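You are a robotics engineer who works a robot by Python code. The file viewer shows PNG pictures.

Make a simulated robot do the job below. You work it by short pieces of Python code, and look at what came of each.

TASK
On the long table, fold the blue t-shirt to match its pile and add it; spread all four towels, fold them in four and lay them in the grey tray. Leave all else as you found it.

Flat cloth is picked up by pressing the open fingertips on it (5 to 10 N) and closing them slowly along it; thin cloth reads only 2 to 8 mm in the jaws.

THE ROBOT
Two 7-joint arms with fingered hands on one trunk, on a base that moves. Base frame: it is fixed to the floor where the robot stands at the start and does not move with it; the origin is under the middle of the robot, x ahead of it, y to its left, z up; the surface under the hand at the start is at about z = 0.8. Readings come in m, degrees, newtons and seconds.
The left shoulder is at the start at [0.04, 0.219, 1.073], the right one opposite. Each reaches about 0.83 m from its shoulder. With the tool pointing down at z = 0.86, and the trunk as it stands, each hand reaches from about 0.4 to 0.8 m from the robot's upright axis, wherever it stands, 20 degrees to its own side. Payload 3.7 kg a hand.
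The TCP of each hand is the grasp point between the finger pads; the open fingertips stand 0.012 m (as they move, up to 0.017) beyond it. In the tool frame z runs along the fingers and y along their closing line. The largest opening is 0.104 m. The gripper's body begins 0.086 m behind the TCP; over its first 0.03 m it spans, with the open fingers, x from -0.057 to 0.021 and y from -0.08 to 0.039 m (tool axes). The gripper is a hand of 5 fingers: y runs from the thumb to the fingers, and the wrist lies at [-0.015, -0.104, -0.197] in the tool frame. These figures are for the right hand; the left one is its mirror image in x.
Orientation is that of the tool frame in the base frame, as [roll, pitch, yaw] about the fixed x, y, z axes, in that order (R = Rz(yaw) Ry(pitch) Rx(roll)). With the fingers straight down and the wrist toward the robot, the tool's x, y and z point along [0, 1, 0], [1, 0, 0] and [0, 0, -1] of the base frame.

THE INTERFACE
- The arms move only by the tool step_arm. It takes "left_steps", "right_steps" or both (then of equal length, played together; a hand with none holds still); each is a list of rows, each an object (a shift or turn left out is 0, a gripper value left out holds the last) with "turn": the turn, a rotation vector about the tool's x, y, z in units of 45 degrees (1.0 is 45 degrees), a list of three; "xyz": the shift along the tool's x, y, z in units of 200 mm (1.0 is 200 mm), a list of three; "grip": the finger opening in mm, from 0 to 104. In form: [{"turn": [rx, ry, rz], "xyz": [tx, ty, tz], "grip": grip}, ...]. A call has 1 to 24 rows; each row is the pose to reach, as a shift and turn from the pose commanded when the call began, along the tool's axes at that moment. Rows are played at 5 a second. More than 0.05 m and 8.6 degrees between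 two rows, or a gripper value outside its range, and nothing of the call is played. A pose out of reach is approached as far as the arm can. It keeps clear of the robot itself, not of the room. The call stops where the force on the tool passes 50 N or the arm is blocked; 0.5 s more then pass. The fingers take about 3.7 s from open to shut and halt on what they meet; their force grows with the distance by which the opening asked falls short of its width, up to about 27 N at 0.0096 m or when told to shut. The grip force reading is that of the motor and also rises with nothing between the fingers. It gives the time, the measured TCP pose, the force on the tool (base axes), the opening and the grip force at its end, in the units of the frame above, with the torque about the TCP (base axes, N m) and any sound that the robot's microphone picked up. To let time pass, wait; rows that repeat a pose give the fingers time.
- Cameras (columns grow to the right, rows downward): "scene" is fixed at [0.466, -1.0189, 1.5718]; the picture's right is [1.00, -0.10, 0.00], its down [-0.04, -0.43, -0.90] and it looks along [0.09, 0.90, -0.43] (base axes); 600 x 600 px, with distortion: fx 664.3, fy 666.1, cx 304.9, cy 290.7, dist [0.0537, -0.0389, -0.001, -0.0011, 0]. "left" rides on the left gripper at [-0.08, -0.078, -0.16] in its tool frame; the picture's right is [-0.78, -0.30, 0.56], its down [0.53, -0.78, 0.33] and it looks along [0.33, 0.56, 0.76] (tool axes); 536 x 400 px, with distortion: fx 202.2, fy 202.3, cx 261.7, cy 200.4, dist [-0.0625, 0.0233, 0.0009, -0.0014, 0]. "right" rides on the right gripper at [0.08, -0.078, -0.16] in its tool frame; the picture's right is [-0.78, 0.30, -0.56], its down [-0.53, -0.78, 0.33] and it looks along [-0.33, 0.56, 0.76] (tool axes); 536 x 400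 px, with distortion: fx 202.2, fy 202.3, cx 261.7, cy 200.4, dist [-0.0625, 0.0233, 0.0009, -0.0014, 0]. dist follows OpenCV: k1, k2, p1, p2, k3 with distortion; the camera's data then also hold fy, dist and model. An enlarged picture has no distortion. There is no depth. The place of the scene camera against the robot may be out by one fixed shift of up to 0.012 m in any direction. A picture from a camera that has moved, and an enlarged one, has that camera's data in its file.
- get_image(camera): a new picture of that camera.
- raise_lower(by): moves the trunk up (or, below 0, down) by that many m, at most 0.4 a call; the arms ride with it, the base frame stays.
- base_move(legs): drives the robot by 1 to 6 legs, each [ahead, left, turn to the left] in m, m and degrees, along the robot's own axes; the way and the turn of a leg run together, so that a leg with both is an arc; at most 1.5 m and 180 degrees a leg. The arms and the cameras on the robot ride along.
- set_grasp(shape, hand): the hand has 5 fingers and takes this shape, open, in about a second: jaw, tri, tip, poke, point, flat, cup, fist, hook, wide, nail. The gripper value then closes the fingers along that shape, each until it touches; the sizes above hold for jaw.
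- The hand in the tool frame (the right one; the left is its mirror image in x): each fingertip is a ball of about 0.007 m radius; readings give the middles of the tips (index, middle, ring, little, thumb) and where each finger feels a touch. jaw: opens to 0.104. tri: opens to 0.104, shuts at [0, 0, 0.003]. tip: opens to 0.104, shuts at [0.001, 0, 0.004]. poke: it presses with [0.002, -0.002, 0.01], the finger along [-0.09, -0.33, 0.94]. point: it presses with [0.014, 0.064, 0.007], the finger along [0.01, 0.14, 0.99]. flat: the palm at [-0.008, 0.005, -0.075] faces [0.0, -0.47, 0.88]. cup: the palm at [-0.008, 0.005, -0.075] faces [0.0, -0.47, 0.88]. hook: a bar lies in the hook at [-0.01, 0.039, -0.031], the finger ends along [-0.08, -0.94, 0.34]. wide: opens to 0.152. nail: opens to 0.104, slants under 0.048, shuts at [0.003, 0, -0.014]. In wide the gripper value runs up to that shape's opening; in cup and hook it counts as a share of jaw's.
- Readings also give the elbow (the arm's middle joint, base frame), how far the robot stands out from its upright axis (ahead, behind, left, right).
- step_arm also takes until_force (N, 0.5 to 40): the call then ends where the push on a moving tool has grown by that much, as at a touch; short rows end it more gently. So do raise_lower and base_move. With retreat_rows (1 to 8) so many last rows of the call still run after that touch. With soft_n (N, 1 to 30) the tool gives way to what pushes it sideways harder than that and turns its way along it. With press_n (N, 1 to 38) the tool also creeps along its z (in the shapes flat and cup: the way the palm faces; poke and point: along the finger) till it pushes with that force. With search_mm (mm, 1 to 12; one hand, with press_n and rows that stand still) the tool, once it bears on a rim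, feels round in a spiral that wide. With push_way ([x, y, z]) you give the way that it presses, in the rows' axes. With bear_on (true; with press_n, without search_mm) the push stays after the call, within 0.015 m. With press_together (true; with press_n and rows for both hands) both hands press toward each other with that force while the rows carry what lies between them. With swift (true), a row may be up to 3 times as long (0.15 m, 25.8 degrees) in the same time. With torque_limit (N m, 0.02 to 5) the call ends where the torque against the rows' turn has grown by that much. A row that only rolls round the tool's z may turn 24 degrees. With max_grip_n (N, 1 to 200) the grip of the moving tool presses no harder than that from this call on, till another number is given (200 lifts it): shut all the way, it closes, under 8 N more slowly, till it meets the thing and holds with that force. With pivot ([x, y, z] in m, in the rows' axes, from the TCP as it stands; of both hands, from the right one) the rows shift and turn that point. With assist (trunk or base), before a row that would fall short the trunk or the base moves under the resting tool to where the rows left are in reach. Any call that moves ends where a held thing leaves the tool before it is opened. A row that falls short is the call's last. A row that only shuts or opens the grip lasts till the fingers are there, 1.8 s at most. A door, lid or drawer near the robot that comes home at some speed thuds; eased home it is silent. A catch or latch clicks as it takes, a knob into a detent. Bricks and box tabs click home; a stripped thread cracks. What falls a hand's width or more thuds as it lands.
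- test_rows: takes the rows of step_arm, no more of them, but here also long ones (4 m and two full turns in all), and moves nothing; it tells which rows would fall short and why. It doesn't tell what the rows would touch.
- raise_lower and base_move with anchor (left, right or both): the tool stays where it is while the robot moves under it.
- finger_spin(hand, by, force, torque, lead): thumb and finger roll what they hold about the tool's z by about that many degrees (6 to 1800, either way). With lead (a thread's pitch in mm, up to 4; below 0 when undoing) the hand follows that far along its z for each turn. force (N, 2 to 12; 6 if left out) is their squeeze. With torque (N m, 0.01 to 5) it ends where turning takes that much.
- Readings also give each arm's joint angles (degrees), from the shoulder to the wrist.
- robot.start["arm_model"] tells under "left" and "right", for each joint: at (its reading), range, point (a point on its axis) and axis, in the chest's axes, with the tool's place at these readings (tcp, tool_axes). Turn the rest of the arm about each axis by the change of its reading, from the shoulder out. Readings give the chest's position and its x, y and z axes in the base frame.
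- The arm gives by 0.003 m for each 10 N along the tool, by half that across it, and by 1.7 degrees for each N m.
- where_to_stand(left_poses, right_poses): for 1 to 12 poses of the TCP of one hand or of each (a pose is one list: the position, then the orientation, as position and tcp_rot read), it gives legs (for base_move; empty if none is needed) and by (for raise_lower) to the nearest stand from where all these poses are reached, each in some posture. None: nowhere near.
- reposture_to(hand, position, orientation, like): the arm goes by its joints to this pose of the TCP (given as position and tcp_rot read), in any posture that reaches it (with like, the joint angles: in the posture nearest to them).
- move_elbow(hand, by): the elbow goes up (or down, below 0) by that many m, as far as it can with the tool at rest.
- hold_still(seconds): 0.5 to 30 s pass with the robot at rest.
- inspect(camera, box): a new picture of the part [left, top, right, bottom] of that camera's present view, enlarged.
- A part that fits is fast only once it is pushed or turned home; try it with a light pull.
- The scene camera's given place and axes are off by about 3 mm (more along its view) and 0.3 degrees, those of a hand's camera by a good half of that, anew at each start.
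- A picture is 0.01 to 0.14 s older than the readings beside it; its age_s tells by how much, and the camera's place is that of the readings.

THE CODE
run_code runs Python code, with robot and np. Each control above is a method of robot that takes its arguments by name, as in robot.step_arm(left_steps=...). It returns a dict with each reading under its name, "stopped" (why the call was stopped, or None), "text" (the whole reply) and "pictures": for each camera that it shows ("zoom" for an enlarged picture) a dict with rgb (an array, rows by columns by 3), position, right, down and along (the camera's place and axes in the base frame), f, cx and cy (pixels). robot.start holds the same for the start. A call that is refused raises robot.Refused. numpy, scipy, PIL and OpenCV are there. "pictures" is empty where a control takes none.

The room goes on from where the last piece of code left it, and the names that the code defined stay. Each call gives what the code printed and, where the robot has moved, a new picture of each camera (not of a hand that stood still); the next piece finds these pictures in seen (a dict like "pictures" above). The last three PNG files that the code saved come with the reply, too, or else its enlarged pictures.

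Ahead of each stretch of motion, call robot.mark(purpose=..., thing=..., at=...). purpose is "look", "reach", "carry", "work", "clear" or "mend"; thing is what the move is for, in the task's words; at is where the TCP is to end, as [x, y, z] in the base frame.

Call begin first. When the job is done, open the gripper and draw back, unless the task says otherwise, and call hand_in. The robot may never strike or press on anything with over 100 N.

Request:
begin()

```text
The code runs in /workdir/runs/start0.
time: 0.0
left_position: [0.2971, -0.0099, 1.4143]
left_tcp_rot: [180.0, -0.5, 90.1]
left_wrist_force: [0.0, 0.0, 0.0]
left_ft_torque: [0.0, 0.0, 0.0]
left_opening: 0.1036
left_finger_force: 0.0
left_shape: jaw
left_fingertips: [[-0.0057, 0.0584, 0.0027], [0.011, 0.059, 0.0037], [0.0283, 0.0596, 0.0003], [0.0425, 0.0574, -0.0191], [0.0006, -0.0591, 0.0027]]
left_joint angles: [168.8, -7.0, -107.7, 30.2, 130.7, -115.0, 39.5]
left_elbow: [0.107, 0.161, 1.379]
right_position: [0.2966, -0.3951, 1.3206]
right_tcp_rot: [-179.7, -0.2, 90.0]
right_wrist_force: [0.0, 0.0, 0.0]
right_ft_torque: [0.0, 0.0, 0.0]
right_opening: 0.1036
right_finger_force: 0.0
right_shape: jaw
right_fingertips: [[0.0065, 0.0578, 0.0026], [-0.0103, 0.0589, 0.0041], [-0.0275, 0.0587, 0.0001], [-0.0436, 0.0574, -0.0191], [-0.0001, -0.0589, 0.0024]]
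right_joint angles: [12.8, 133.2, 33.3, 75.0, -52.5, 100.9, -169.7]
right_elbow: [0.0071, -0.443, 1.2971]
trunk travel left (down, up): [-0.31, 0.161]
robot x, y, heading: [0.001, 0.004, 0.3]
stands out: [0.37, 0.4, 0.28, 0.52]
chest position: [-0.0006, -0.0021, 1.0727]
chest axes: [[1.0, 0.0, 0.0006], [0.0, 1.0, 0.002], [-0.0006, -0.002, 1.0]]
at 0 s; pictures: scene, right, left
```

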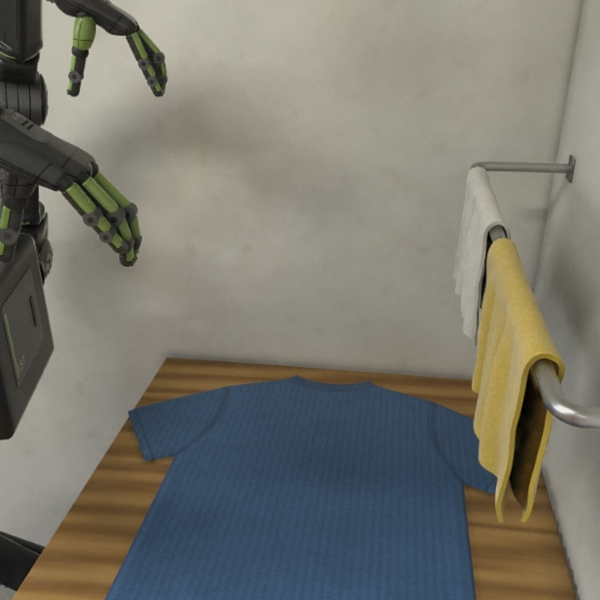

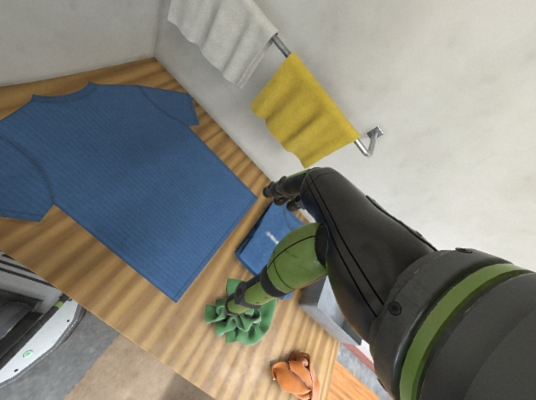

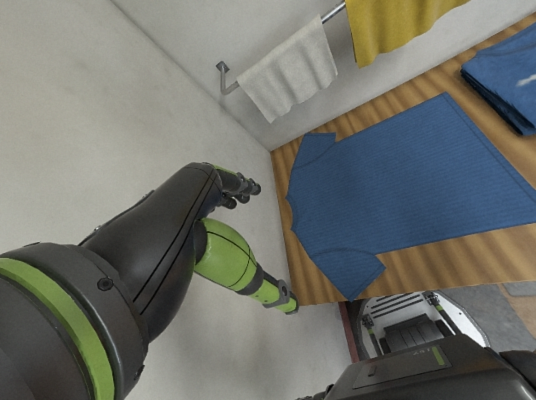

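```python
import numpy as np, cv2, json
from PIL import Image
from scipy.spatial.transform import Rotation as Rot
s=robot.start
print(s.keys())
for k,v in s['pictures'].items():
    print(k,{a:(b if a!='rgb' else b.shape) for a,b in v.items()})
print(json.dumps(s['arm_model'],default=lambda o:np.array(o).tolist()))
print([m for m in dir(robot) if not m.startswith('_')])
for k in ['right','left']:
    im=Image.fromarray(s['pictures'][k]['rgb']).resize((536*2,800),Image.LANCZOS); im.save(f'{k}0.png')
```

```text
dict_keys(['stopped', 'text', 'time', 'left_position', 'left_tcp_rot', 'left_wrist_force', 'left_ft_torque', 'left_opening', 'left_finger_force', 'left_shape', 'left_fingertips', 'left_joint angles', 'left_elbow', 'right_position', 'right_tcp_rot', 'right_wrist_force', 'right_ft_torque', 'right_opening', 'right_finger_force', 'right_shape', 'right_fingertips', 'right_joint angles', 'right_elbow', 'trunk travel left (down, up)', 'robot x, y, heading', 'stands out', 'chest position', 'chest axes', 'pictures', 'arm_model'])
scene {'position': array([ 0.466 , -1.0189,  1.5718]), 'right': array([ 0.9951, -0.0992,  0.    ]), 'down': array([-0.0424, -0.4255, -0.904 ]), 'along': array([ 0.0897,  0.8995, -0.4276]), 'f': 664.3, 'cx': 304.9, 'cy': 290.7, 'fy': 666.1, 'dist': array([ 0.0537, -0.0389, -0.001 , -0.0011,  0.    ]), 'model': 'radial', 'age_s': 0.033, 'rgb': (600, 600, 3)}
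right {'position': array([ 0.2191, -0.3161,  1.4824]), 'right': array([ 0.2976, -0.7787,  0.5523]), 'down': array([-0.7792, -0.5324, -0.3306]), 'along': array([ 0.5516, -0.332 , -0.7652]), 'f': 202.2, 'cx': 261.7, 'cy': 200.4, 'fy': 202.3, 'dist': array([-0.0625,  0.0233,  0.0009, -0.0014,  0.    ]), 'model': 'radial', 'age_s': 0.049, 'rgb': (400, 536, 3)}
left {'position': array([ 0.22  , -0.0919,  1.5729]), 'right': array([-0.2952, -0.7709, -0.5644]), 'down': array([-0.7769,  0.5375, -0.3278]), 'along': array([ 0.5561,  0.3418, -0.7576]), 'f': 202.2, 'cx': 261.7, 'cy': 200.4, 'fy': 202.3, 'dist': array([-0.0625,  0.0233,  0.0009, -0.0014,  0.    ]), 'model': 'radial', 'age_s': 0.046, 'rgb': (400, 536, 3)}
{"left": {"at": [168.78, -7.03, -107.7, 30.21, 130.66, -115.02, 39.53], "range": [[-66.0, 170.0], [-23.0, 147.0], [-147.0, 147.0], [2.0, 144.0], [-164.0, 164.0], [-115.0, 115.0], [-172.0, 172.0]], "point": [[0.0406, 0.1527, 0.0003], [0.0406, 0.2213, 0.0001], [0.059, 0.2098, 0.0928], [0.1075, 0.1641, 0.3055], [0.1334, 0.1249, 0.389], [0.1943, 0.0094, 0.5393], [0.2274, 0.0097, 0.4954]], "axis": [[0.0, -1.0, 0.002], [-0.9808, 0.0004, 0.1951], [-0.1936, 0.1205, -0.9736], [0.9416, 0.3015, -0.1499], [-0.3059, 0.5801, -0.7549], [-0.5069, -0.7704, -0.3866], [-0.6009, -0.0057, 0.7993]], "slides": [false, false, false, false, false, false, false], "tcp": [0.2986, -0.0043, 0.3419], "tool_axes": [[-0.0024, 1.0, 0.0053], [1.0, 0.0024, -0.0011], [-0.0011, 0.0053, -1.0]]}, "right": {"at": [12.77, 133.21, 33.3, 75.03, -52.46, 100.85, -169.69], "range": [[-66.0, 170.0], [-23.0, 147.0], [-147.0, 147.0], [2.0, 144.0], [-164.0, 164.0], [-115.0, 115.0], [-172.0, 172.0]], "point": [[0.0406, -0.1485, 0.0009], [0.0406, -0.217, 0.001], [0.0262, -0.2863, 0.0647], [0.0073, -0.4403, 0.2247], [0.0627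, -0.4398, 0.3029], [0.1948, -0.4046, 0.4477], [0.2276, -0.4047, 0.4035]], "axis": [[0.0, -1.0, 0.002], [-0.9754, -0.0004, -0.2205], [-0.151, -0.7276, 0.6692], [-0.6699, 0.5731, 0.472], [0.6633, 0.1763, 0.7273], [-0.1437, 0.9838, -0.1075], [0.5965, -0.0006, -0.8026]], "slides": [false, false, false, false, false, false, false], "tcp": [0.2979, -0.3898, 0.2497], "tool_axes": [[0.0, 1.0, -0.0007], [1.0, 0.0, -0.0067], [-0.0067, -0.0007, -1.0]]}}
['Refused', 'start']
at 0 s; pictures: right0.png, left0.png
```

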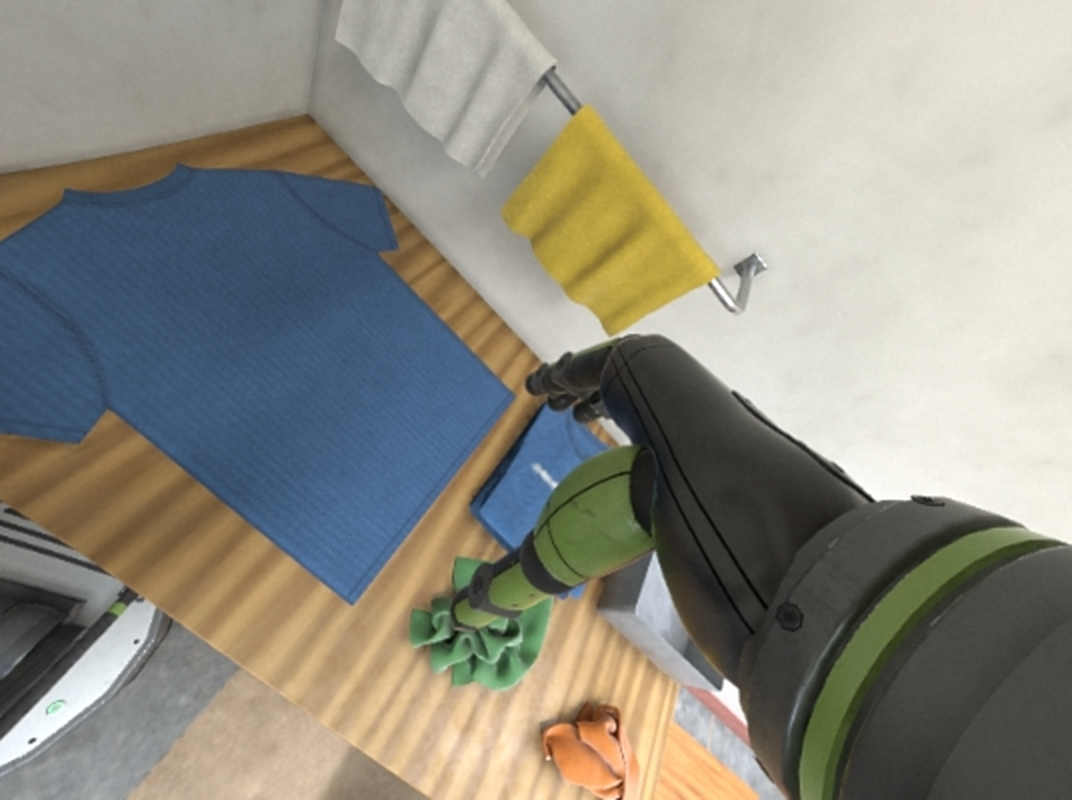

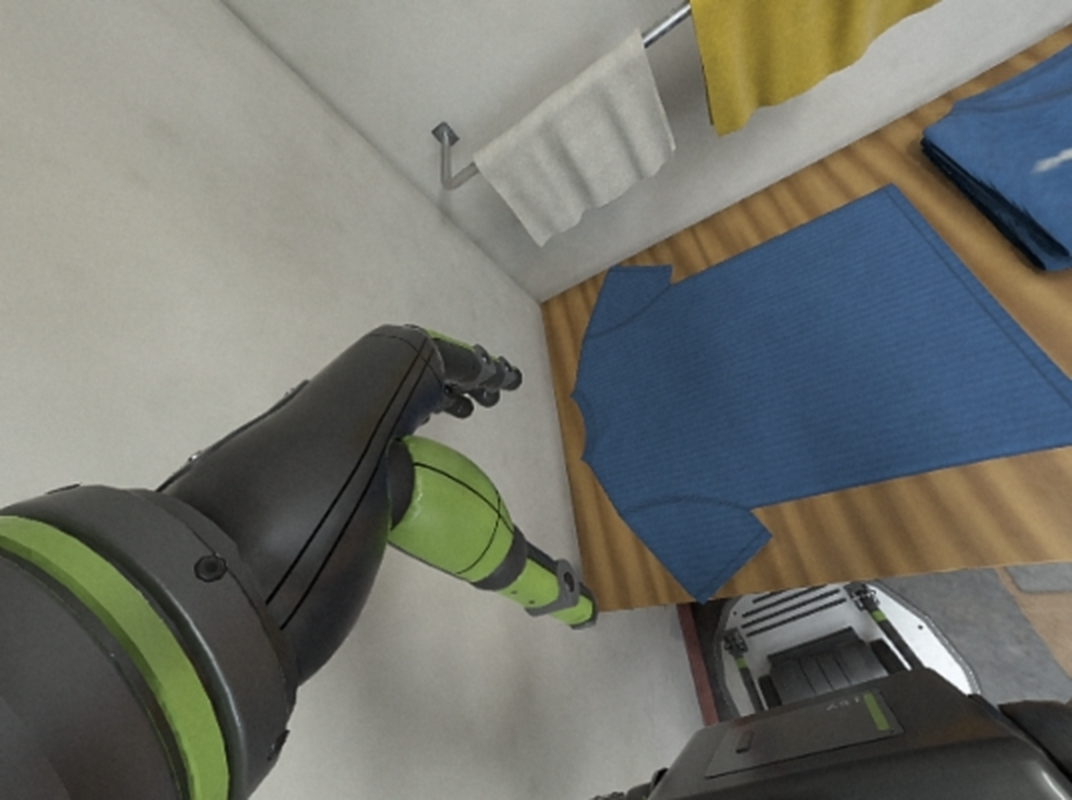

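```python
from PIL import ImageDraw
def Kof(p):
    return np.array([[p['f'],0,p['cx']],[0,p.get('fy',p['f']),p['cy']],[0,0,1.]])
def Dof(p):
    d=p.get('dist',None)
    return np.zeros(5) if d is None else np.array(d,float)
def Rof(p):
    return np.array([p['right'],p['down'],p['along']],float)
def proj(p,X):
    X=np.atleast_2d(np.array(X,float))
    c=(X-p['position'])@Rof(p).T
    z=np.maximum(c[:,2],1e-6)
    x=c[:,0]/z;y=c[:,1]/z
    k1,k2,p1,p2,k3=Dof(p)
    r2=x*x+y*y
    f=1+k1*r2+k2*r2*r2+k3*r2**3
    xd=x*f+2*p1*x*y+p2*(r2+2*x*x); yd=y*f+p1*(r2+2*y*y)+2*p2*x*y
    K=Kof(p)
    uv=np.stack([K[0,0]*xd+K[0,2],K[1,1]*yd+K[1,2]],1)
    uv[(c[:,2]<0.01)|(r2>4.0)]=-1e4
    return uv
def ray(p,uv):
    uv=np.array(uv,float).reshape(-1,1,2)
    n=cv2.undistortPointsIter(uv,Kof(p),Dof(p),None,None,(3,100,1e-9)).reshape(-1,2)
    d=np.c_[n,np.ones(len(n))]@Rof(p)
    return d/np.linalg.norm(d,axis=1,keepdims=True)
def bp(p,uv,z):
    d=ray(p,uv); t=(z-p['position'][2])/d[:,2]
    return p['position']+d*t[:,None]
def tri(obs):
    A=np.zeros((3,3));b=np.zeros(3);L=[]
    for p,uv in obs:
        d=ray(p,uv)[0];M=np.eye(3)-np.outer(d,d);A+=M;b+=M@p['position'];L.append((M,p['position']))
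    X=np.linalg.solve(A,b)
    return X,[round(float(np.linalg.norm(M@(X-o))),4) for M,o in L]
def ortho(p,z,xr,yr,res=0.002,grid=0.1,name=None,pts=None):
    # picture: up = +x, right = -y
    xs=np.arange(xr[1],xr[0],-res); ys=np.arange(yr[1],yr[0],-res)
    XX,YY=np.meshgrid(xs,ys,indexing='ij')
    uv=proj(p,np.c_[XX.ravel(),YY.ravel(),np.full(XX.size,z)]).astype(np.float32)
    im=cv2.remap(np.ascontiguousarray(p['rgb']),uv[:,0].reshape(XX.shape),uv[:,1].reshape(XX.shape),cv2.INTER_CUBIC)
    I=Image.fromarray(im)
    if grid:
        d=ImageDraw.Draw(I,'RGBA')
        for x in np.arange(np.ceil(xr[0]/grid)*grid,xr[1],grid):
            v=(xr[1]-x)/res; d.line([(0,v),(I.width,v)],fill=(255,255,255,70)); d.text((2,v-11),f'{x:.2f}',fill=(255,0,0,255))
        for y in np.arange(np.ceil(yr[0]/grid)*grid,yr[1],grid):
            u=(yr[1]-y)/res; d.line([(u,0),(u,I.height)],fill=(255,255,255,70)); d.text((u+2,2),f'{y:.2f}',fill=(255,0,0,255))
        if pts is not None:
            for q in pts:
                u=(yr[1]-q[1])/res;v=(xr[1]-q[0])/res; d.ellipse([u-3,v-3,u+3,v+3],outline=(255,0,255,255))
    if name: I.save(name)
    return I
P0=s['pictures']
# triangulate shirt features
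sc,R0,L0=P0['scene'],P0['right'],P0['left']
print('near sleeve top',tri([(sc,(128,411)),(L0,(351.5,301))]))
print('near sleeve bottom',tri([(sc,(146,461)),(L0,(386,268)),(R0,(40.5,221.5))]))
print('near pit',tri([(sc,(175,457)),(L0,(375,254.5)),(R0,(54,204.5))]))
print('collar near',tri([(sc,(297,375)),(L0,(290.5,229)),(R0,(32.5,94.5))]))
print('collar far',tri([(sc,(370,380)),(L0,(285.5,198)),(R0,(89.5,81.5))]))
print('hem far',tri([(L0,(446.5,92)),(R0,(257,198.5))]))
print('table corner',tri([(sc,(167,357)),(L0,(298,305))]))
ortho(R0,0.8,(0.1,1.1),(-1.7,0.6),0.002,name='a.png')
ortho(L0,0.8,(0.1,1.1),(-1.2,0.6),0.002,name='b.png')
ortho(sc,0.8,(0.1,1.1),(-0.5,0.6),0.002,name='c.png')
```

```text
near sleeve top (array([0.23427198, 0.07777917, 0.81045262]), [0.0025, 0.0025])
near sleeve bottom (array([ 0.28269224, -0.07306502,  0.80485703]), [0.003, 0.0055, 0.0077])
near pit (array([ 0.33160106, -0.0659532 ,  0.80386927]), [0.0027, 0.0053, 0.0073])
collar near (array([0.56736358, 0.17080213, 0.80636975]), [0.0035, 0.0042, 0.0074])
collar far (array([0.71543721, 0.13222608, 0.80753359]), [0.0052, 0.004, 0.008])
hem far (array([ 0.74500541, -0.61017184,  0.74629003]), [0.0013, 0.0013])
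table corner (array([0.28945915, 0.26216138, 0.81645668]), [0.0008, 0.0008])
at 0 s; pictures: a.png, b.png, c.png
```

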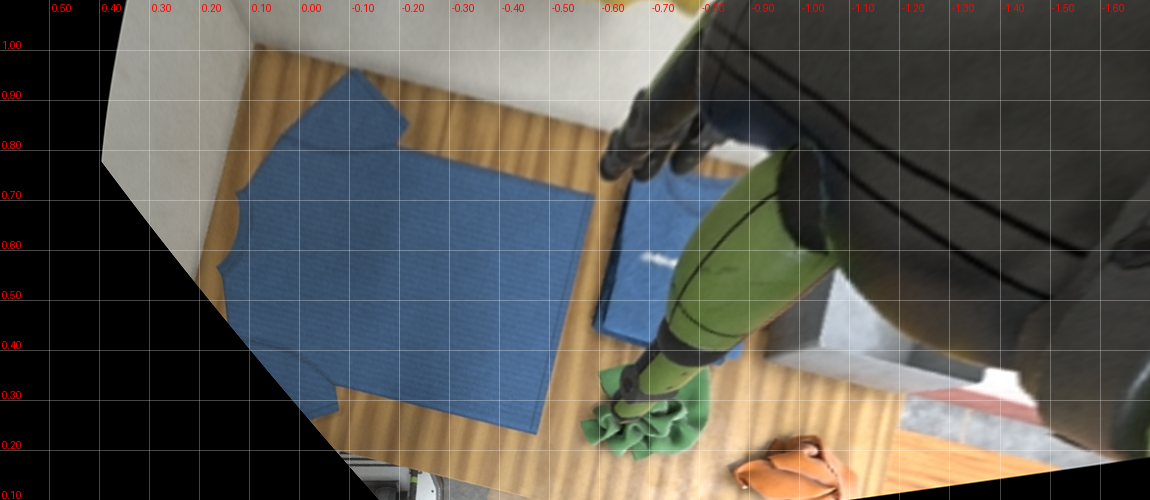

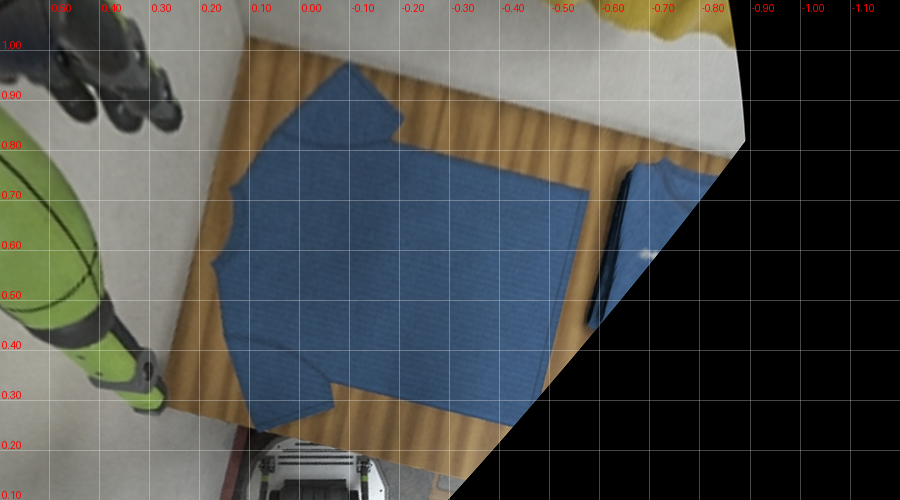

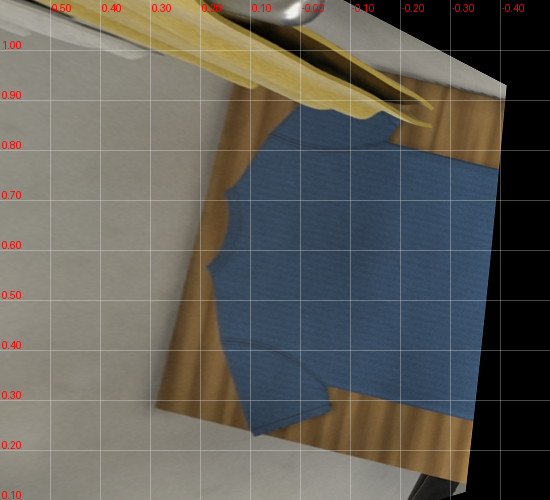

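```python
Z={}
def zoom(cam,box,name=None):
    r=robot.inspect(camera=cam,box=[int(b) for b in box]); p=r['pictures']['zoom']
    if name: Image.fromarray(p['rgb']).save(name)
    return p
Z['r_pile']=zoom('right',[190,170,390,400],'z1.png')
Z['l_pile']=zoom('left',[430,10,536,150],'z2.png')
Z['r_rail']=zoom('right',[150,0,400,190],'z3.png')
print({a:(b if a!='rgb' else b.shape) for a,b in Z['r_pile'].items()})
```

```text
{'position': array([ 0.2191, -0.3161,  1.4824]), 'right': array([ 0.2976, -0.7787,  0.5523]), 'down': array([-0.7792, -0.5324, -0.3306]), 'along': array([ 0.5516, -0.332 , -0.7652]), 'f': 334.5, 'cx': 218.2, 'cy': 51.6, 'age_s': 0.049, 'rgb': (396, 536, 3)}
at 0 s; pictures: z1.png, z2.png, z3.png
```

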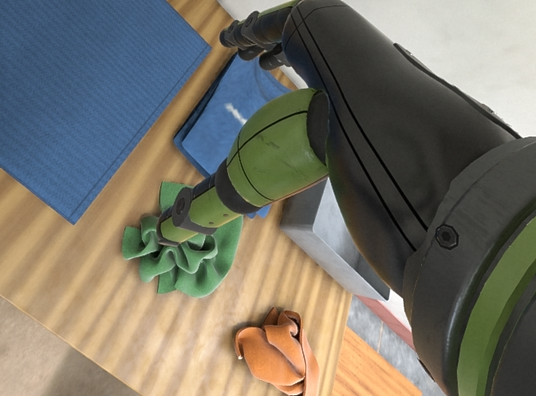

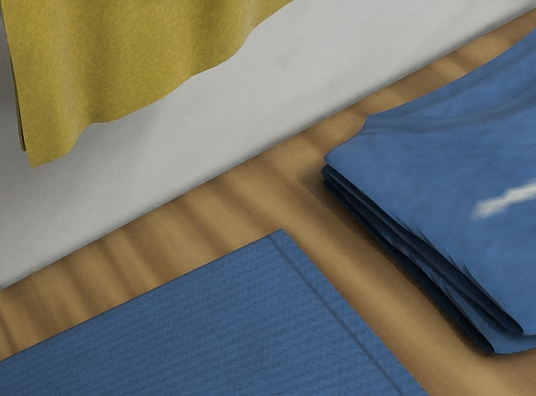

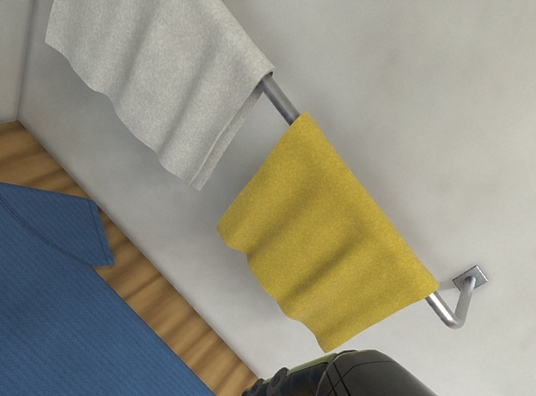

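```python
ZT=0.803
a=bp(sc,[(167,357),(20,590)],0.80); print(a, np.degrees(np.arctan2(*(a[0]-a[1])[:2])))
a=bp(L0,[(271,151),(535,12)],0.80); print(a, np.degrees(np.arctan2(*(a[0]-a[1])[:2])))
a=bp(R0,[(0,251),(204,399)],0.80); print(a, np.degrees(np.arctan2(*(a[0]-a[1])[:2])))
a=bp(R0,[(154,57),(270,180)],0.80); print(a, np.degrees(np.arctan2(*(a[0]-a[1])[:2])))
TH=np.radians(-13.7)
RT=Rot.from_euler('z',TH).as_matrix()   # table->base
def T2B(x): return np.array(x,float)@RT.T
def B2T(x): return np.array(x,float)@RT
def Tcam(p):
    q=dict(p)
    for k in ['position','right','down','along']: q[k]=B2T(p[k])
    return q
def orthoT(p,z,ur,vr,res=0.002,grid=0.1,name=None,pts=None): return ortho(Tcam(p),z,ur,vr,res,grid,name,pts)
def bpT(p,uv,z): return B2T(bp(p,uv,z))
def triT(obs):
    X,e=tri(obs); return np.round(B2T(X),4),e
np.set_printoptions(precision=4,suppress=True,linewidth=150)
orthoT(R0,0.8,(0.1,1.1),(-1.4,0.5),0.0016,name='a.png')
orthoT(L0,0.8,(0.1,1.1),(-0.8,0.5),0.0016,name='b.png')
orthoT(sc,0.8,(0.1,1.1),(-0.4,0.5),0.0016,name='c.png')
print('yellow top left',triT([(R0,(293,53)),(L0,(346,1)),(sc,(503,238))]))
print('white top right',triT([(R0,(277,34)),(L0,(320,16)),(sc,(497,224))]))
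print('white bottom left',triT([(R0,(168,19)),(L0,(271,123)),(sc,(455,290))]))
print('white top left',triT([(L0,(237,79)),(sc,(477,167))]))
print('yellow bottom left',triT([(R0,(251,107)),(L0,(360,67))]))
print('yellow top right',triT([(R0,(359,136)),(sc,(545,358))]))
print('yellow bottom right',triT([(R0,(306,167)),(sc,(500,521))]))
print('rail mount left',triT([(L0,(222,67)),(sc,(571,168))]))
```

```text
[[ 0.28637309  0.29057281  0.8       ]
 [ 0.1405285  -0.3173936   0.8       ]] 13.489731493377478
[[ 1.02556191  0.09960289  0.8       ]
 [ 0.7799647  -0.859434    0.8       ]] 14.364032975808119
[[ 0.19958439 -0.07088303  0.8       ]
 [ 0.04074047 -0.66402693  0.8       ]] 14.99202230489623
[[ 1.01279781  0.08787935  0.8       ]
 [ 0.83738837 -0.61467084  0.8       ]] 14.018733725869918
yellow top left (array([ 0.8152, -0.1466,  1.291 ]), [0.0068, 0.0091, 0.0112])
white top right (array([ 0.8181, -0.0908,  1.2917]), [0.009, 0.0053, 0.0073])
white bottom left (array([0.8086, 0.1724, 1.0941]), [0.0034, 0.0055, 0.0073])
white top left (array([0.8159, 0.168 , 1.2981]), [0.0033, 0.0033])
yellow bottom left (array([ 0.8437, -0.1464,  1.0803]), [0.0, 0.0])
yellow top right (array([ 0.8169, -0.4041,  1.2934]), [0.005, 0.005])
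yellow bottom right (array([ 0.8048, -0.3954,  1.1164]), [0.0032, 0.0032])
rail mount left (array([0.9724, 0.2358, 1.2856]), [0.0012, 0.0012])
at 0 s; pictures: a.png, b.png, c.png
```

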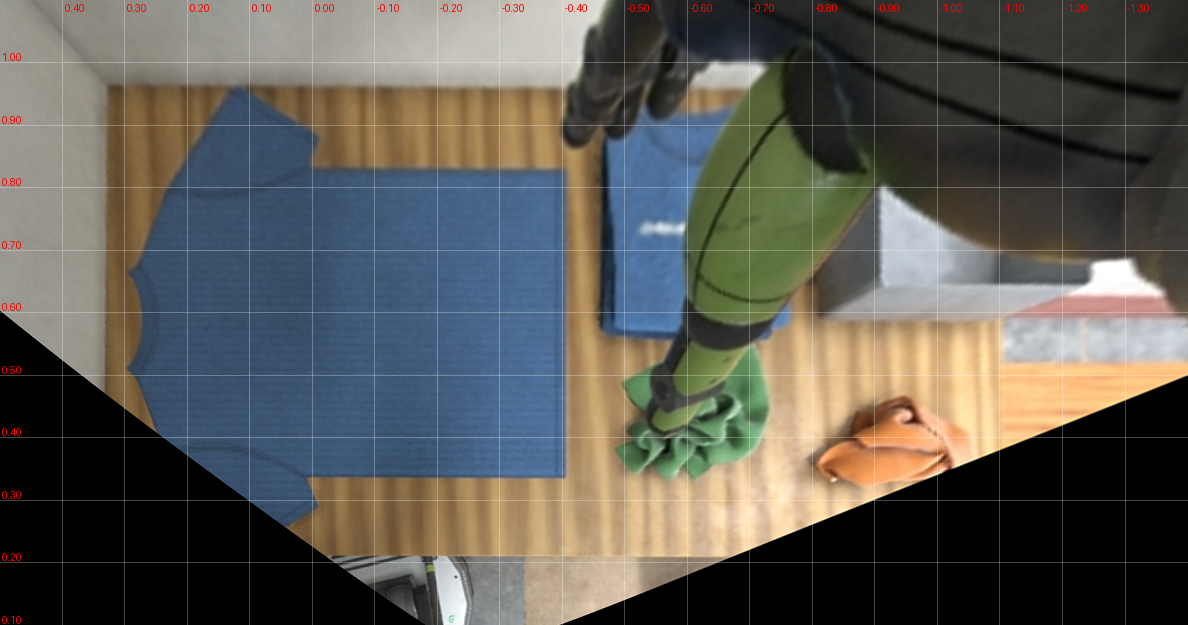

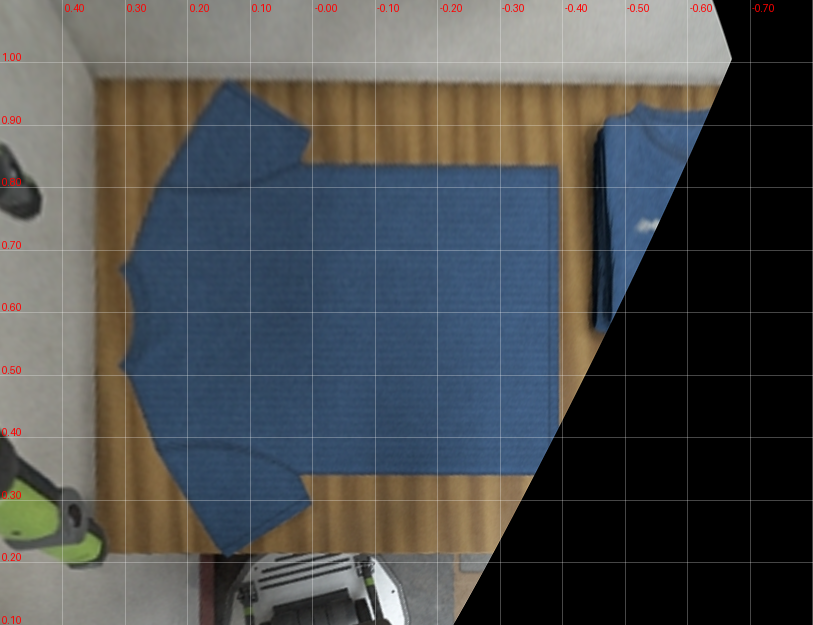

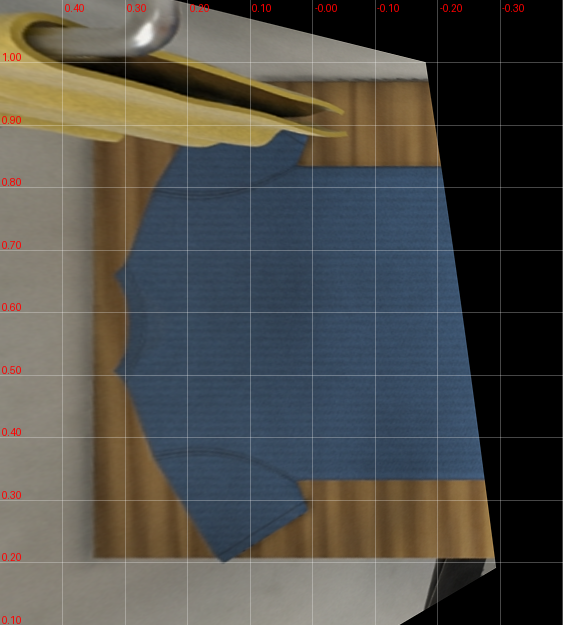

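```python
Z['l_base']=zoom('left',[320,260,536,400],'z1.png')
Z['r_base']=zoom('right',[0,240,210,400],'z2.png')
orthoT(L0,0.2,(-0.5,0.7),(-0.8,0.6),0.002,name='a.png')
print(bpT(L0,[(346,305),(357,360)],0.0))
print(bpT(sc,[(12,437)],0.91))
import inspect as _i
try:
    print(robot.where_to_stand(left_poses=[list(T2B([0.9,0.08,0.81]))+[180,0,90-13.7]],right_poses=[list(T2B([0.82,-0.38,0.81]))+[180,0,90-13.7]]))
except Exception as e: print(e)
```

```text
[[ 0.1654  0.3551  0.    ]
 [-0.1437  0.3716  0.    ]]
[[ 0.1167 -0.0925  0.91  ]]
{'stopped': None, 'text': 'legs: [[0.225, -0.225, 0.0], [0.0, 0.0, -15.0]]\nby: 0.1', 'legs': [[0.225, -0.225, 0.0], [0.0, 0.0, -15.0]], 'by': 0.1, 'pictures': {}}
at 0 s; pictures: scene, z1.png, z2.png, a.png
```

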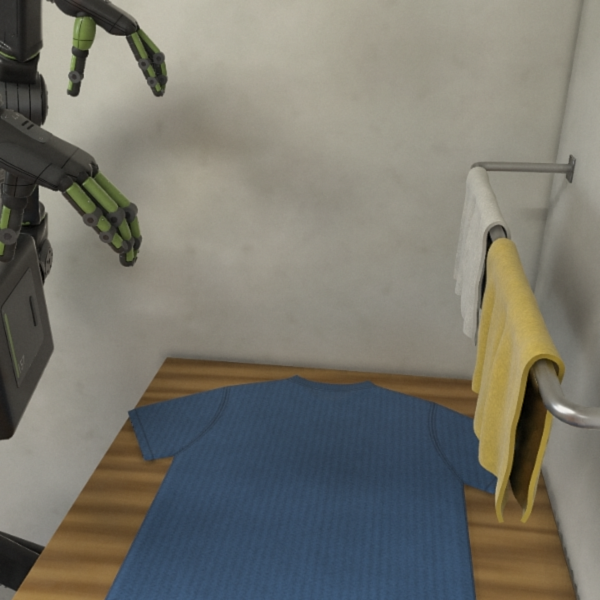

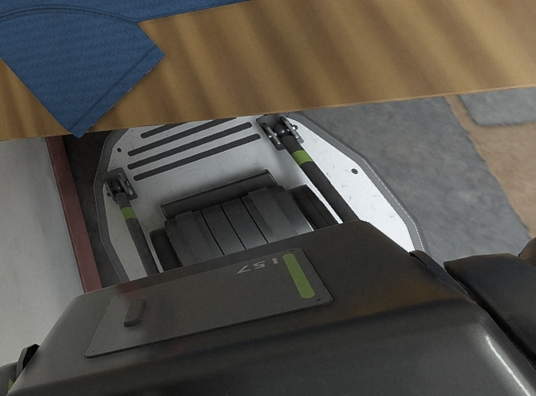

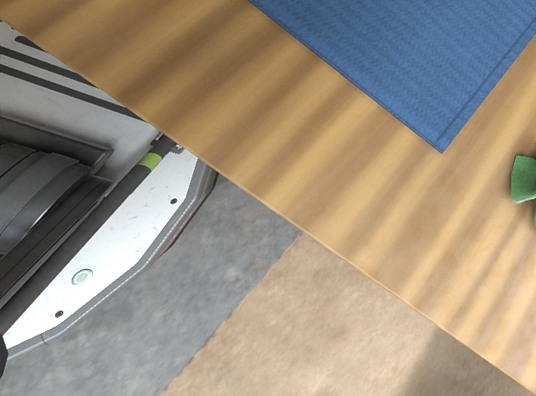

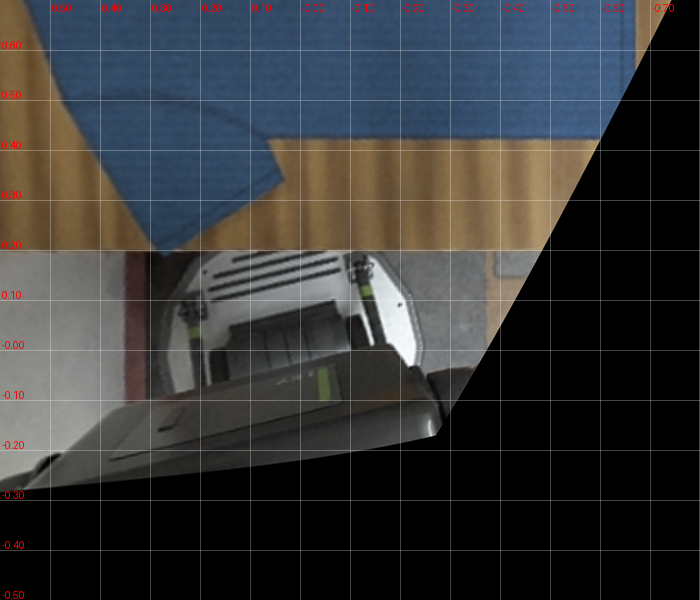

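```python
from scipy.optimize import least_squares
AM=s['arm_model']
def fk(h,q):
    m=AM[h]; dq=np.radians(np.array(q)-np.array(m['at']))
    R=np.eye(3);t=np.zeros(3);pts=[]
    for i in range(7):
        p=np.array(m['point'][i]);a=np.array(m['axis'][i]);a=a/np.linalg.norm(a)
        pts.append(R@p+t)
        Ri=Rot.from_rotvec(a*dq[i]).as_matrix()
        t=R@(p-Ri@p)+t; R=R@Ri
    return R@np.array(m['tcp'])+t, R@np.array(m['tool_axes']).T, np.array(pts)
for h in ['left','right']:
    p,R,pts=fk(h,np.zeros(7)); print(h,p,'\n',R,'\n',pts)
def ik(h,p,R,q0,w=0.0002,elb=None):
    m=AM[h];rg=np.array(m['range'])
    q0=np.clip(np.array(q0,float),rg[:,0]+0.5,rg[:,1]-0.5)
    def f(q):
        pp,RR,pts=fk(h,q)
        e=np.r_[pp-p,0.2*Rot.from_matrix(RR@R.T).as_rotvec(),w*np.radians(q-q0)]
        if elb is not None: e=np.r_[e,0.003*(pts[3]-elb)]
        return e
    r=least_squares(f,q0,bounds=(rg[:,0],rg[:,1]),x_scale=50,max_nfev=60)
    pp,RR,pts=fk(h,r.x)
    return r.x,np.linalg.norm(pp-p),np.degrees(Rot.from_matrix(RR@R.T).magnitude()),pts
DOWN=np.array([[0,1,0],[1,0,0],[0,0,-1.]]).T
rng=np.random.default_rng(0)
for h,sg in [('left',1),('right',-1)]:
    for k in range(8):
        rg=np.array(AM[h]['range']); q0=rg[:,0]+(rg[:,1]-rg[:,0])*rng.random(7)
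        q,e,a,pts=ik(h,np.array([0.48,sg*0.23,-0.26]),DOWN,q0)
        print(h,np.round(q),round(e,4),round(a,1),pts[3])
```

```text
left [ 0.005   0.2046 -0.8301] 
 [[-0.0001  0.7984 -0.6021]
 [ 1.     -0.0012 -0.0017]
 [-0.0021 -0.6021 -0.7984]] 
 [[ 0.0406  0.1527  0.0003]
 [ 0.0406  0.2213  0.0002]
 [ 0.0406  0.2211 -0.095 ]
 [ 0.0605  0.2206 -0.317 ]
 [ 0.0404  0.2204 -0.4107]
 [ 0.0404  0.22   -0.6098]
 [ 0.0404  0.2199 -0.6647]]
right [ 0.0048 -0.2035 -0.8295] 
 [[ 0.0002  0.7983 -0.6024]
 [ 1.     -0.0013 -0.0013]
 [-0.0018 -0.6024 -0.7983]] 
 [[ 0.0406 -0.1485  0.0009]
 [ 0.0406 -0.217   0.001 ]
 [ 0.0405 -0.2172 -0.0942]
 [ 0.0604 -0.2175 -0.3162]
 [ 0.0403 -0.2178 -0.4099]
 [ 0.0402 -0.2182 -0.609 ]
 [ 0.0402 -0.2183 -0.6641]]
left [ 123.   46. -146.  120.   48.  -44.   94.] 0.0 0.0 [0.2424 0.4401 0.1115]
left [ 124.  -23.  147.  117.  -55.  -48. -109.] 0.0192 6.1 [0.2963 0.1077 0.1508]
left [ 124.  -23.  147.  117.  -55.  -48. -109.] 0.0192 6.1 [0.2963 0.1077 0.1508]
left [-49. 147.  19. 120.  42. -33. 111.] 0.0 0.0 [0.2559 0.3888 0.1634]
left [  22.    5.   10.  119. -164.  104.  172.] 0.0124 9.1 [ 0.1769  0.2508 -0.2854]
left [  37.   47.  -36.  120. -144.   88. -135.] 0.0 0.0 [ 0.1891  0.4436 -0.1717]
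left [  55.   57.  -60.  120. -137.   78. -122.] 0.0 0.0 [ 0.2001  0.4771 -0.1003]
left [  96.   59. -110.  120. -132.   61. -105.] 0.0 0.0 [0.2205 0.4831 0.0105]
right [ 110.   55. -128.  120. -131.   53.  -98.] 0.0 0.0 [ 0.2273 -0.468   0.0574]
right [  24.   23.  -10.  120.   20. -101.   20.] 0.0 0.0 [ 0.1779 -0.339  -0.2584]
right [ 41.  51. -42. 120.  39. -85.  49.] 0.0 0.0 [ 0.189  -0.4547 -0.1491]
right [170.  97. 147. 137. 157.  43. -76.] 0.1067 27.9 [ 0.0486 -0.5306 -0.0498]
right [  22.    5.   10.  119. -164.  104.  172.] 0.0119 8.7 [ 0.1764 -0.2483 -0.2846]
right [ 82.  61. -93. 120.  47. -66.  69.] 0.0 0.0 [ 0.2104 -0.4846 -0.0235]
right [170.  97. 147. 137. -23. -43. 104.] 0.1067 27.9 [ 0.0485 -0.5306 -0.05  ]
right [  86.   -1.  147.    2.   26.   87. -172.] 0.1266 40.5 [ 0.3559 -0.2218 -0.0394]
at 0 s; pictures: none, as the robot has not moved
```

```python
S=dict(s)
def upd(r):
    global S
    for k,v in r.items():
        if k!='pictures': S[k]=v
    return r
def pose(h):
    return B2T(S[h+'_position']), RT.T@Rot.from_euler('xyz',S[h+'_tcp_rot'],degrees=True).as_matrix()
def ori(yaw=0,pitch=0,roll=0):
    # table frame; pitch>0: fingers point forward; roll>0: fingers point to the left
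    return Rot.from_euler('z',yaw,degrees=True).as_matrix()@Rot.from_euler('y',-pitch,degrees=True).as_matrix()@Rot.from_euler('x',roll,degrees=True).as_matrix()@DOWN
def ypr(R):
    a=Rot.from_matrix(R@DOWN.T).as_euler('ZYX',degrees=True); return np.round([a[0],-a[1],a[2]],1)
def basepose():
    x,y,a=S['robot x, y, heading']; p=B2T([x,y,0]); return np.array([p[0],p[1],a-np.degrees(TH)])
def show(r=None):
    if r is not None and r.get('stopped'): print('STOPPED:',r['stopped'])
    if r is not None:
        for l in r['text'].split('\n'):
            if not any(l.startswith(k) for k in ['time','left_position','left_tcp','left_wrist','left_ft','left_open','left_finger_f','left_shape','left_fingertips','left_joint','left_elbow','right_position','right_tcp','right_wrist','right_ft','right_open','right_finger_f','right_shape','right_fingertips','right_joint','right_elbow','trunk','robot x','stands out','chest']): print('  |',l)
    for h in ['left','right']:
        p,R=pose(h)
        print(h[0].upper(),p,ypr(R),'F',np.round(B2T(S[h+'_wrist_force']),1),'open',S[h+'_opening'],'gf',S[h+'_finger_force'],'q',np.round(S[h+'_joint angles']).astype(int),'elb',np.round(B2T(S[h+'_elbow']),2))
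    print('t',S['time'],'base',np.round(basepose(),3),'chest z',S['chest position'][2],'out',S['stands out'])
def leg_to(u,v,hd,frm=None):
    b=basepose() if frm is None else np.array(frm,float)
    a=np.radians(b[2]); d=np.array([u-b[0],v-b[1]])
    d=np.array([[np.cos(a),np.sin(a)],[-np.sin(a),np.cos(a)]])@d
    th=np.radians(hd-b[2])
    if abs(th)>1e-4:
        V=np.array([[np.sin(th),-(1-np.cos(th))],[1-np.cos(th),np.sin(th)]])/th
        d=np.linalg.solve(V,d)
    return [float(d[0]),float(d[1]),float(np.degrees(th))]
def drive(*goals,**kw):
    legs=[];frm=None
    for g in goals:
        legs.append(leg_to(*g,frm=frm)); frm=g
    r=upd(robot.base_move(legs=legs,**kw)); show(r); return r
def mark(purpose,thing,at): robot.mark(purpose=purpose,thing=thing,at=[float(x) for x in T2B(at)])
def trunk(z):
    r=upd(robot.raise_lower(by=float(z-S['chest position'][2]))); show(r); return r
mark('reach','blue t-shirt',[0.27,0.085,0.81])
r=drive((-0.15,-0.2,0))
r=trunk(1.19)
```

```text
L [ 0.1475 -0.2154  1.4147] [-0.3  0.1  0.6] F [ 0.1 -0.5 -0.2] open 0.1036 gf 0.1 q [ 169   -7 -108   30  131 -115   39] elb [-0.04 -0.04  1.38]
R [ 0.1444 -0.6007  1.3209] [-0.4 -0.2  0.3] F [0.2 0.1 0.2] open 0.1036 gf 0.0 q [  13  133   33   75  -52  101 -170] elb [-0.15 -0.65  1.3 ]
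t 2.4 base [-0.147 -0.207 -0.4  ] chest z 1.0726 out [0.37, 0.4, 0.28, 0.52]
L [ 0.1483 -0.2155  1.5319] [-0.2 -0.   0.6] F [-0.1 -0.   0. ] open 0.1036 gf 0.0 q [ 169   -7 -107   30  130 -115   40] elb [-0.04 -0.04  1.5 ]
R [ 0.1455 -0.6009  1.4379] [-0.4 -0.3  0.3] F [0.  0.3 0. ] open 0.1036 gf 0.1 q [  13  133   33   75  -53  101 -170] elb [-0.14 -0.65  1.41]
t 4.4 base [-0.147 -0.207 -0.4  ] chest z 1.1903 out [0.37, 0.32, 0.28, 0.52]
at 4 s; pictures: scene, right, left
```

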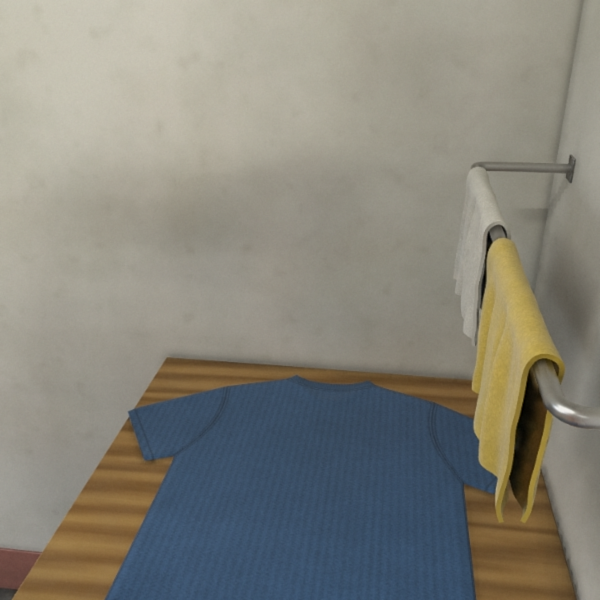

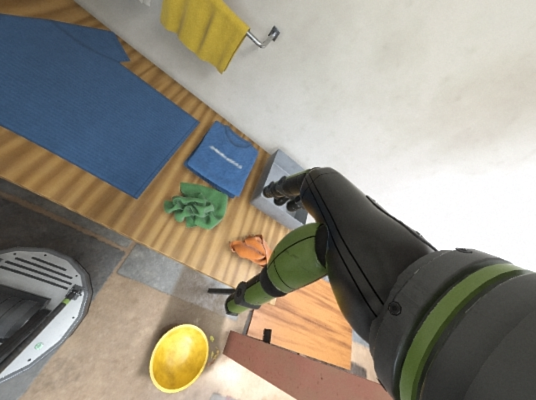

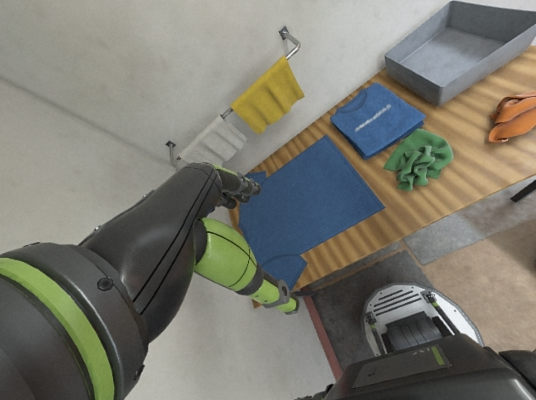

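```python
P1=dict(seen)
Z['r_pile1']=zoom('right',[180,115,270,205],'z1.png')
Z['l_pile1']=zoom('left',[325,75,430,165],'z2.png')
A=orthoT(P1['right'],0.05,(-0.8,0.8),(-2.2,0.5),0.003,grid=0.2)
B=orthoT(P1['left'],0.05,(-0.8,0.8),(-2.2,0.5),0.003,grid=0.2)
def vcat(ims,name):
    W=max(i.width for i in ims);H=sum(i.height for i in ims);I=Image.new('RGB',(W,H));y=0
    for i in ims: I.paste(i,(0,y));y+=i.height
    I.save(name)
def hcat(ims,name):
    W=sum(i.width for i in ims);H=max(i.height for i in ims);I=Image.new('RGB',(W,H));x=0
    for i in ims: I.paste(i,(x,0));x+=i.width
    I.save(name)
vcat([A,B],'a.png')
```

```text
at 4 s; pictures: z1.png, z2.png, a.png
```

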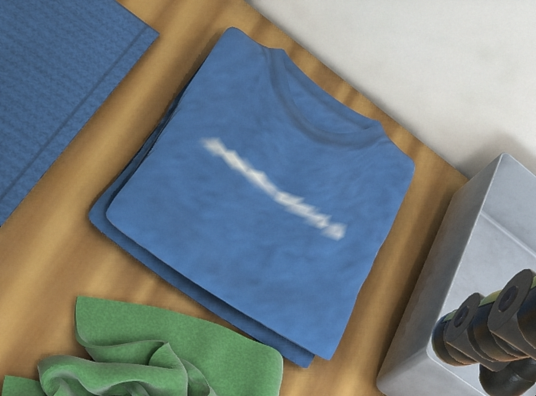

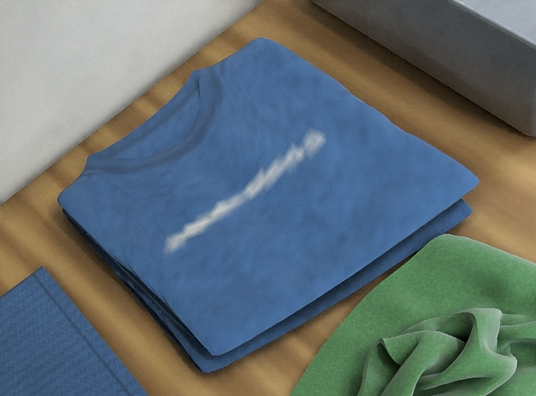

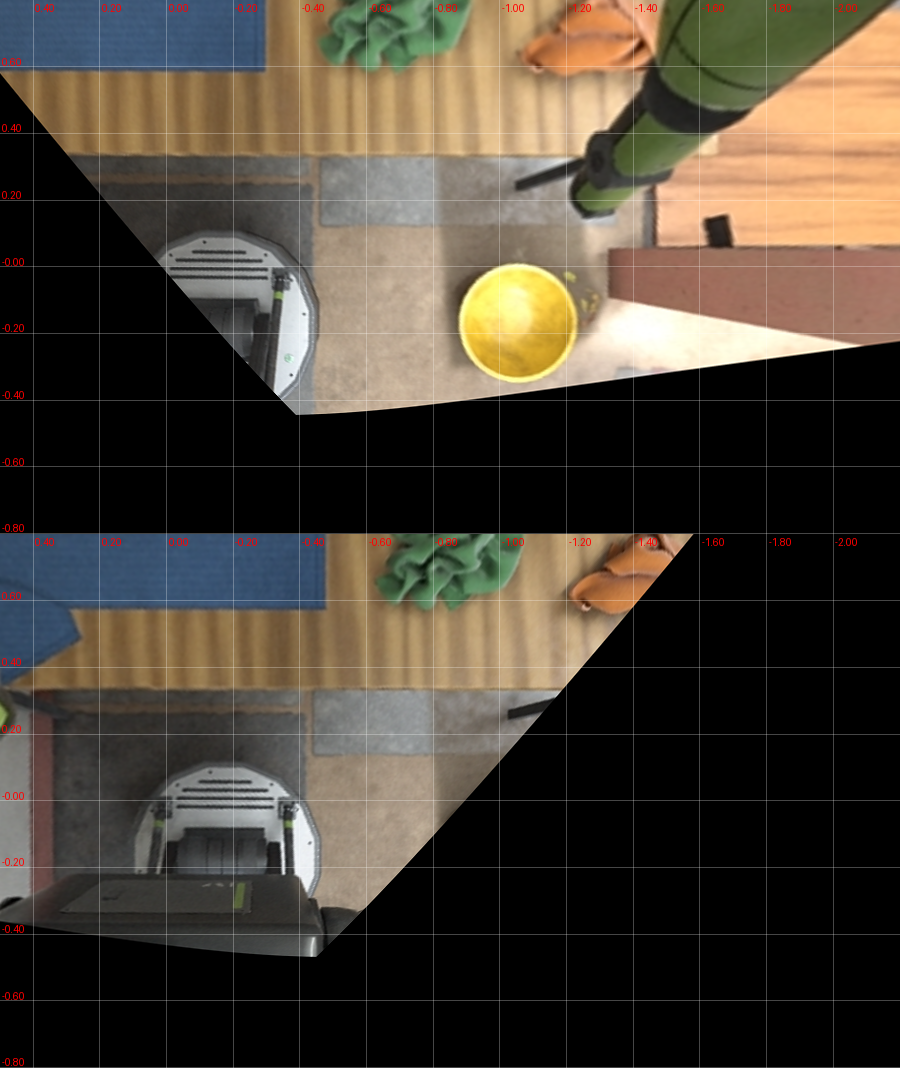

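```python
a,b=Z['r_pile1'],Z['l_pile1']
for n,ua,ub in [('top near-left',(106,215),(214,357)),('top near-right',(331,361),(479,183)),('top far-left',(230,27),(57,199)),('top far-right',(415,163),(262,37)),('collar L',(283,49),(88,157)),('collar R',(381,122),(192,70)),('low near-left',(89,217),(206,373)),('low near-right',(307,367),(472,210)),('hem corner',(160,34),(44,266))]:
    print(n,triT([(a,ua),(b,ub)]))
print(bpT(a,[(160,34)],0.803),bpT(b,[(44,266)],0.803))
Z['l_tray1']=zoom('left',[375,0,536,120],'z1.png')
hcat([orthoT(a,0.84,(0.5,1.0),(-0.85,-0.35),0.001,grid=0.05),orthoT(b,0.84,(0.5,1.0),(-0.85,-0.35),0.001,grid=0.05)],'a.png')
Z['r_or1']=zoom('right',[215,220,290,280],'z2.png')
```

```text
top near-left (array([ 0.6062, -0.4744,  0.7667]), [0.0009, 0.0009])
top near-right (array([ 0.6237, -0.771 ,  0.7393]), [0.0005, 0.0005])
top far-left (array([ 0.9419, -0.4628,  0.7694]), [0.0021, 0.0021])
top far-right (array([ 0.9515, -0.7541,  0.7673]), [0.0002, 0.0002])
collar L (array([ 0.9878, -0.5295,  0.751 ]), [0.0009, 0.0009])
collar R (array([ 1.0141, -0.6939,  0.7322]), [0.0014, 0.0014])
low near-left (array([ 0.6053, -0.4609,  0.7471]), [0.0012, 0.0012])
low near-right (array([ 0.6019, -0.7488,  0.7359]), [0.0017, 0.0017])
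hem corner (array([ 0.8867, -0.4016,  0.7404]), [0.001, 0.001])
[[ 0.8258 -0.4102  0.803 ]] [[ 0.8342 -0.3951  0.803 ]]
at 4 s; pictures: z1.png, a.png, z2.png
```

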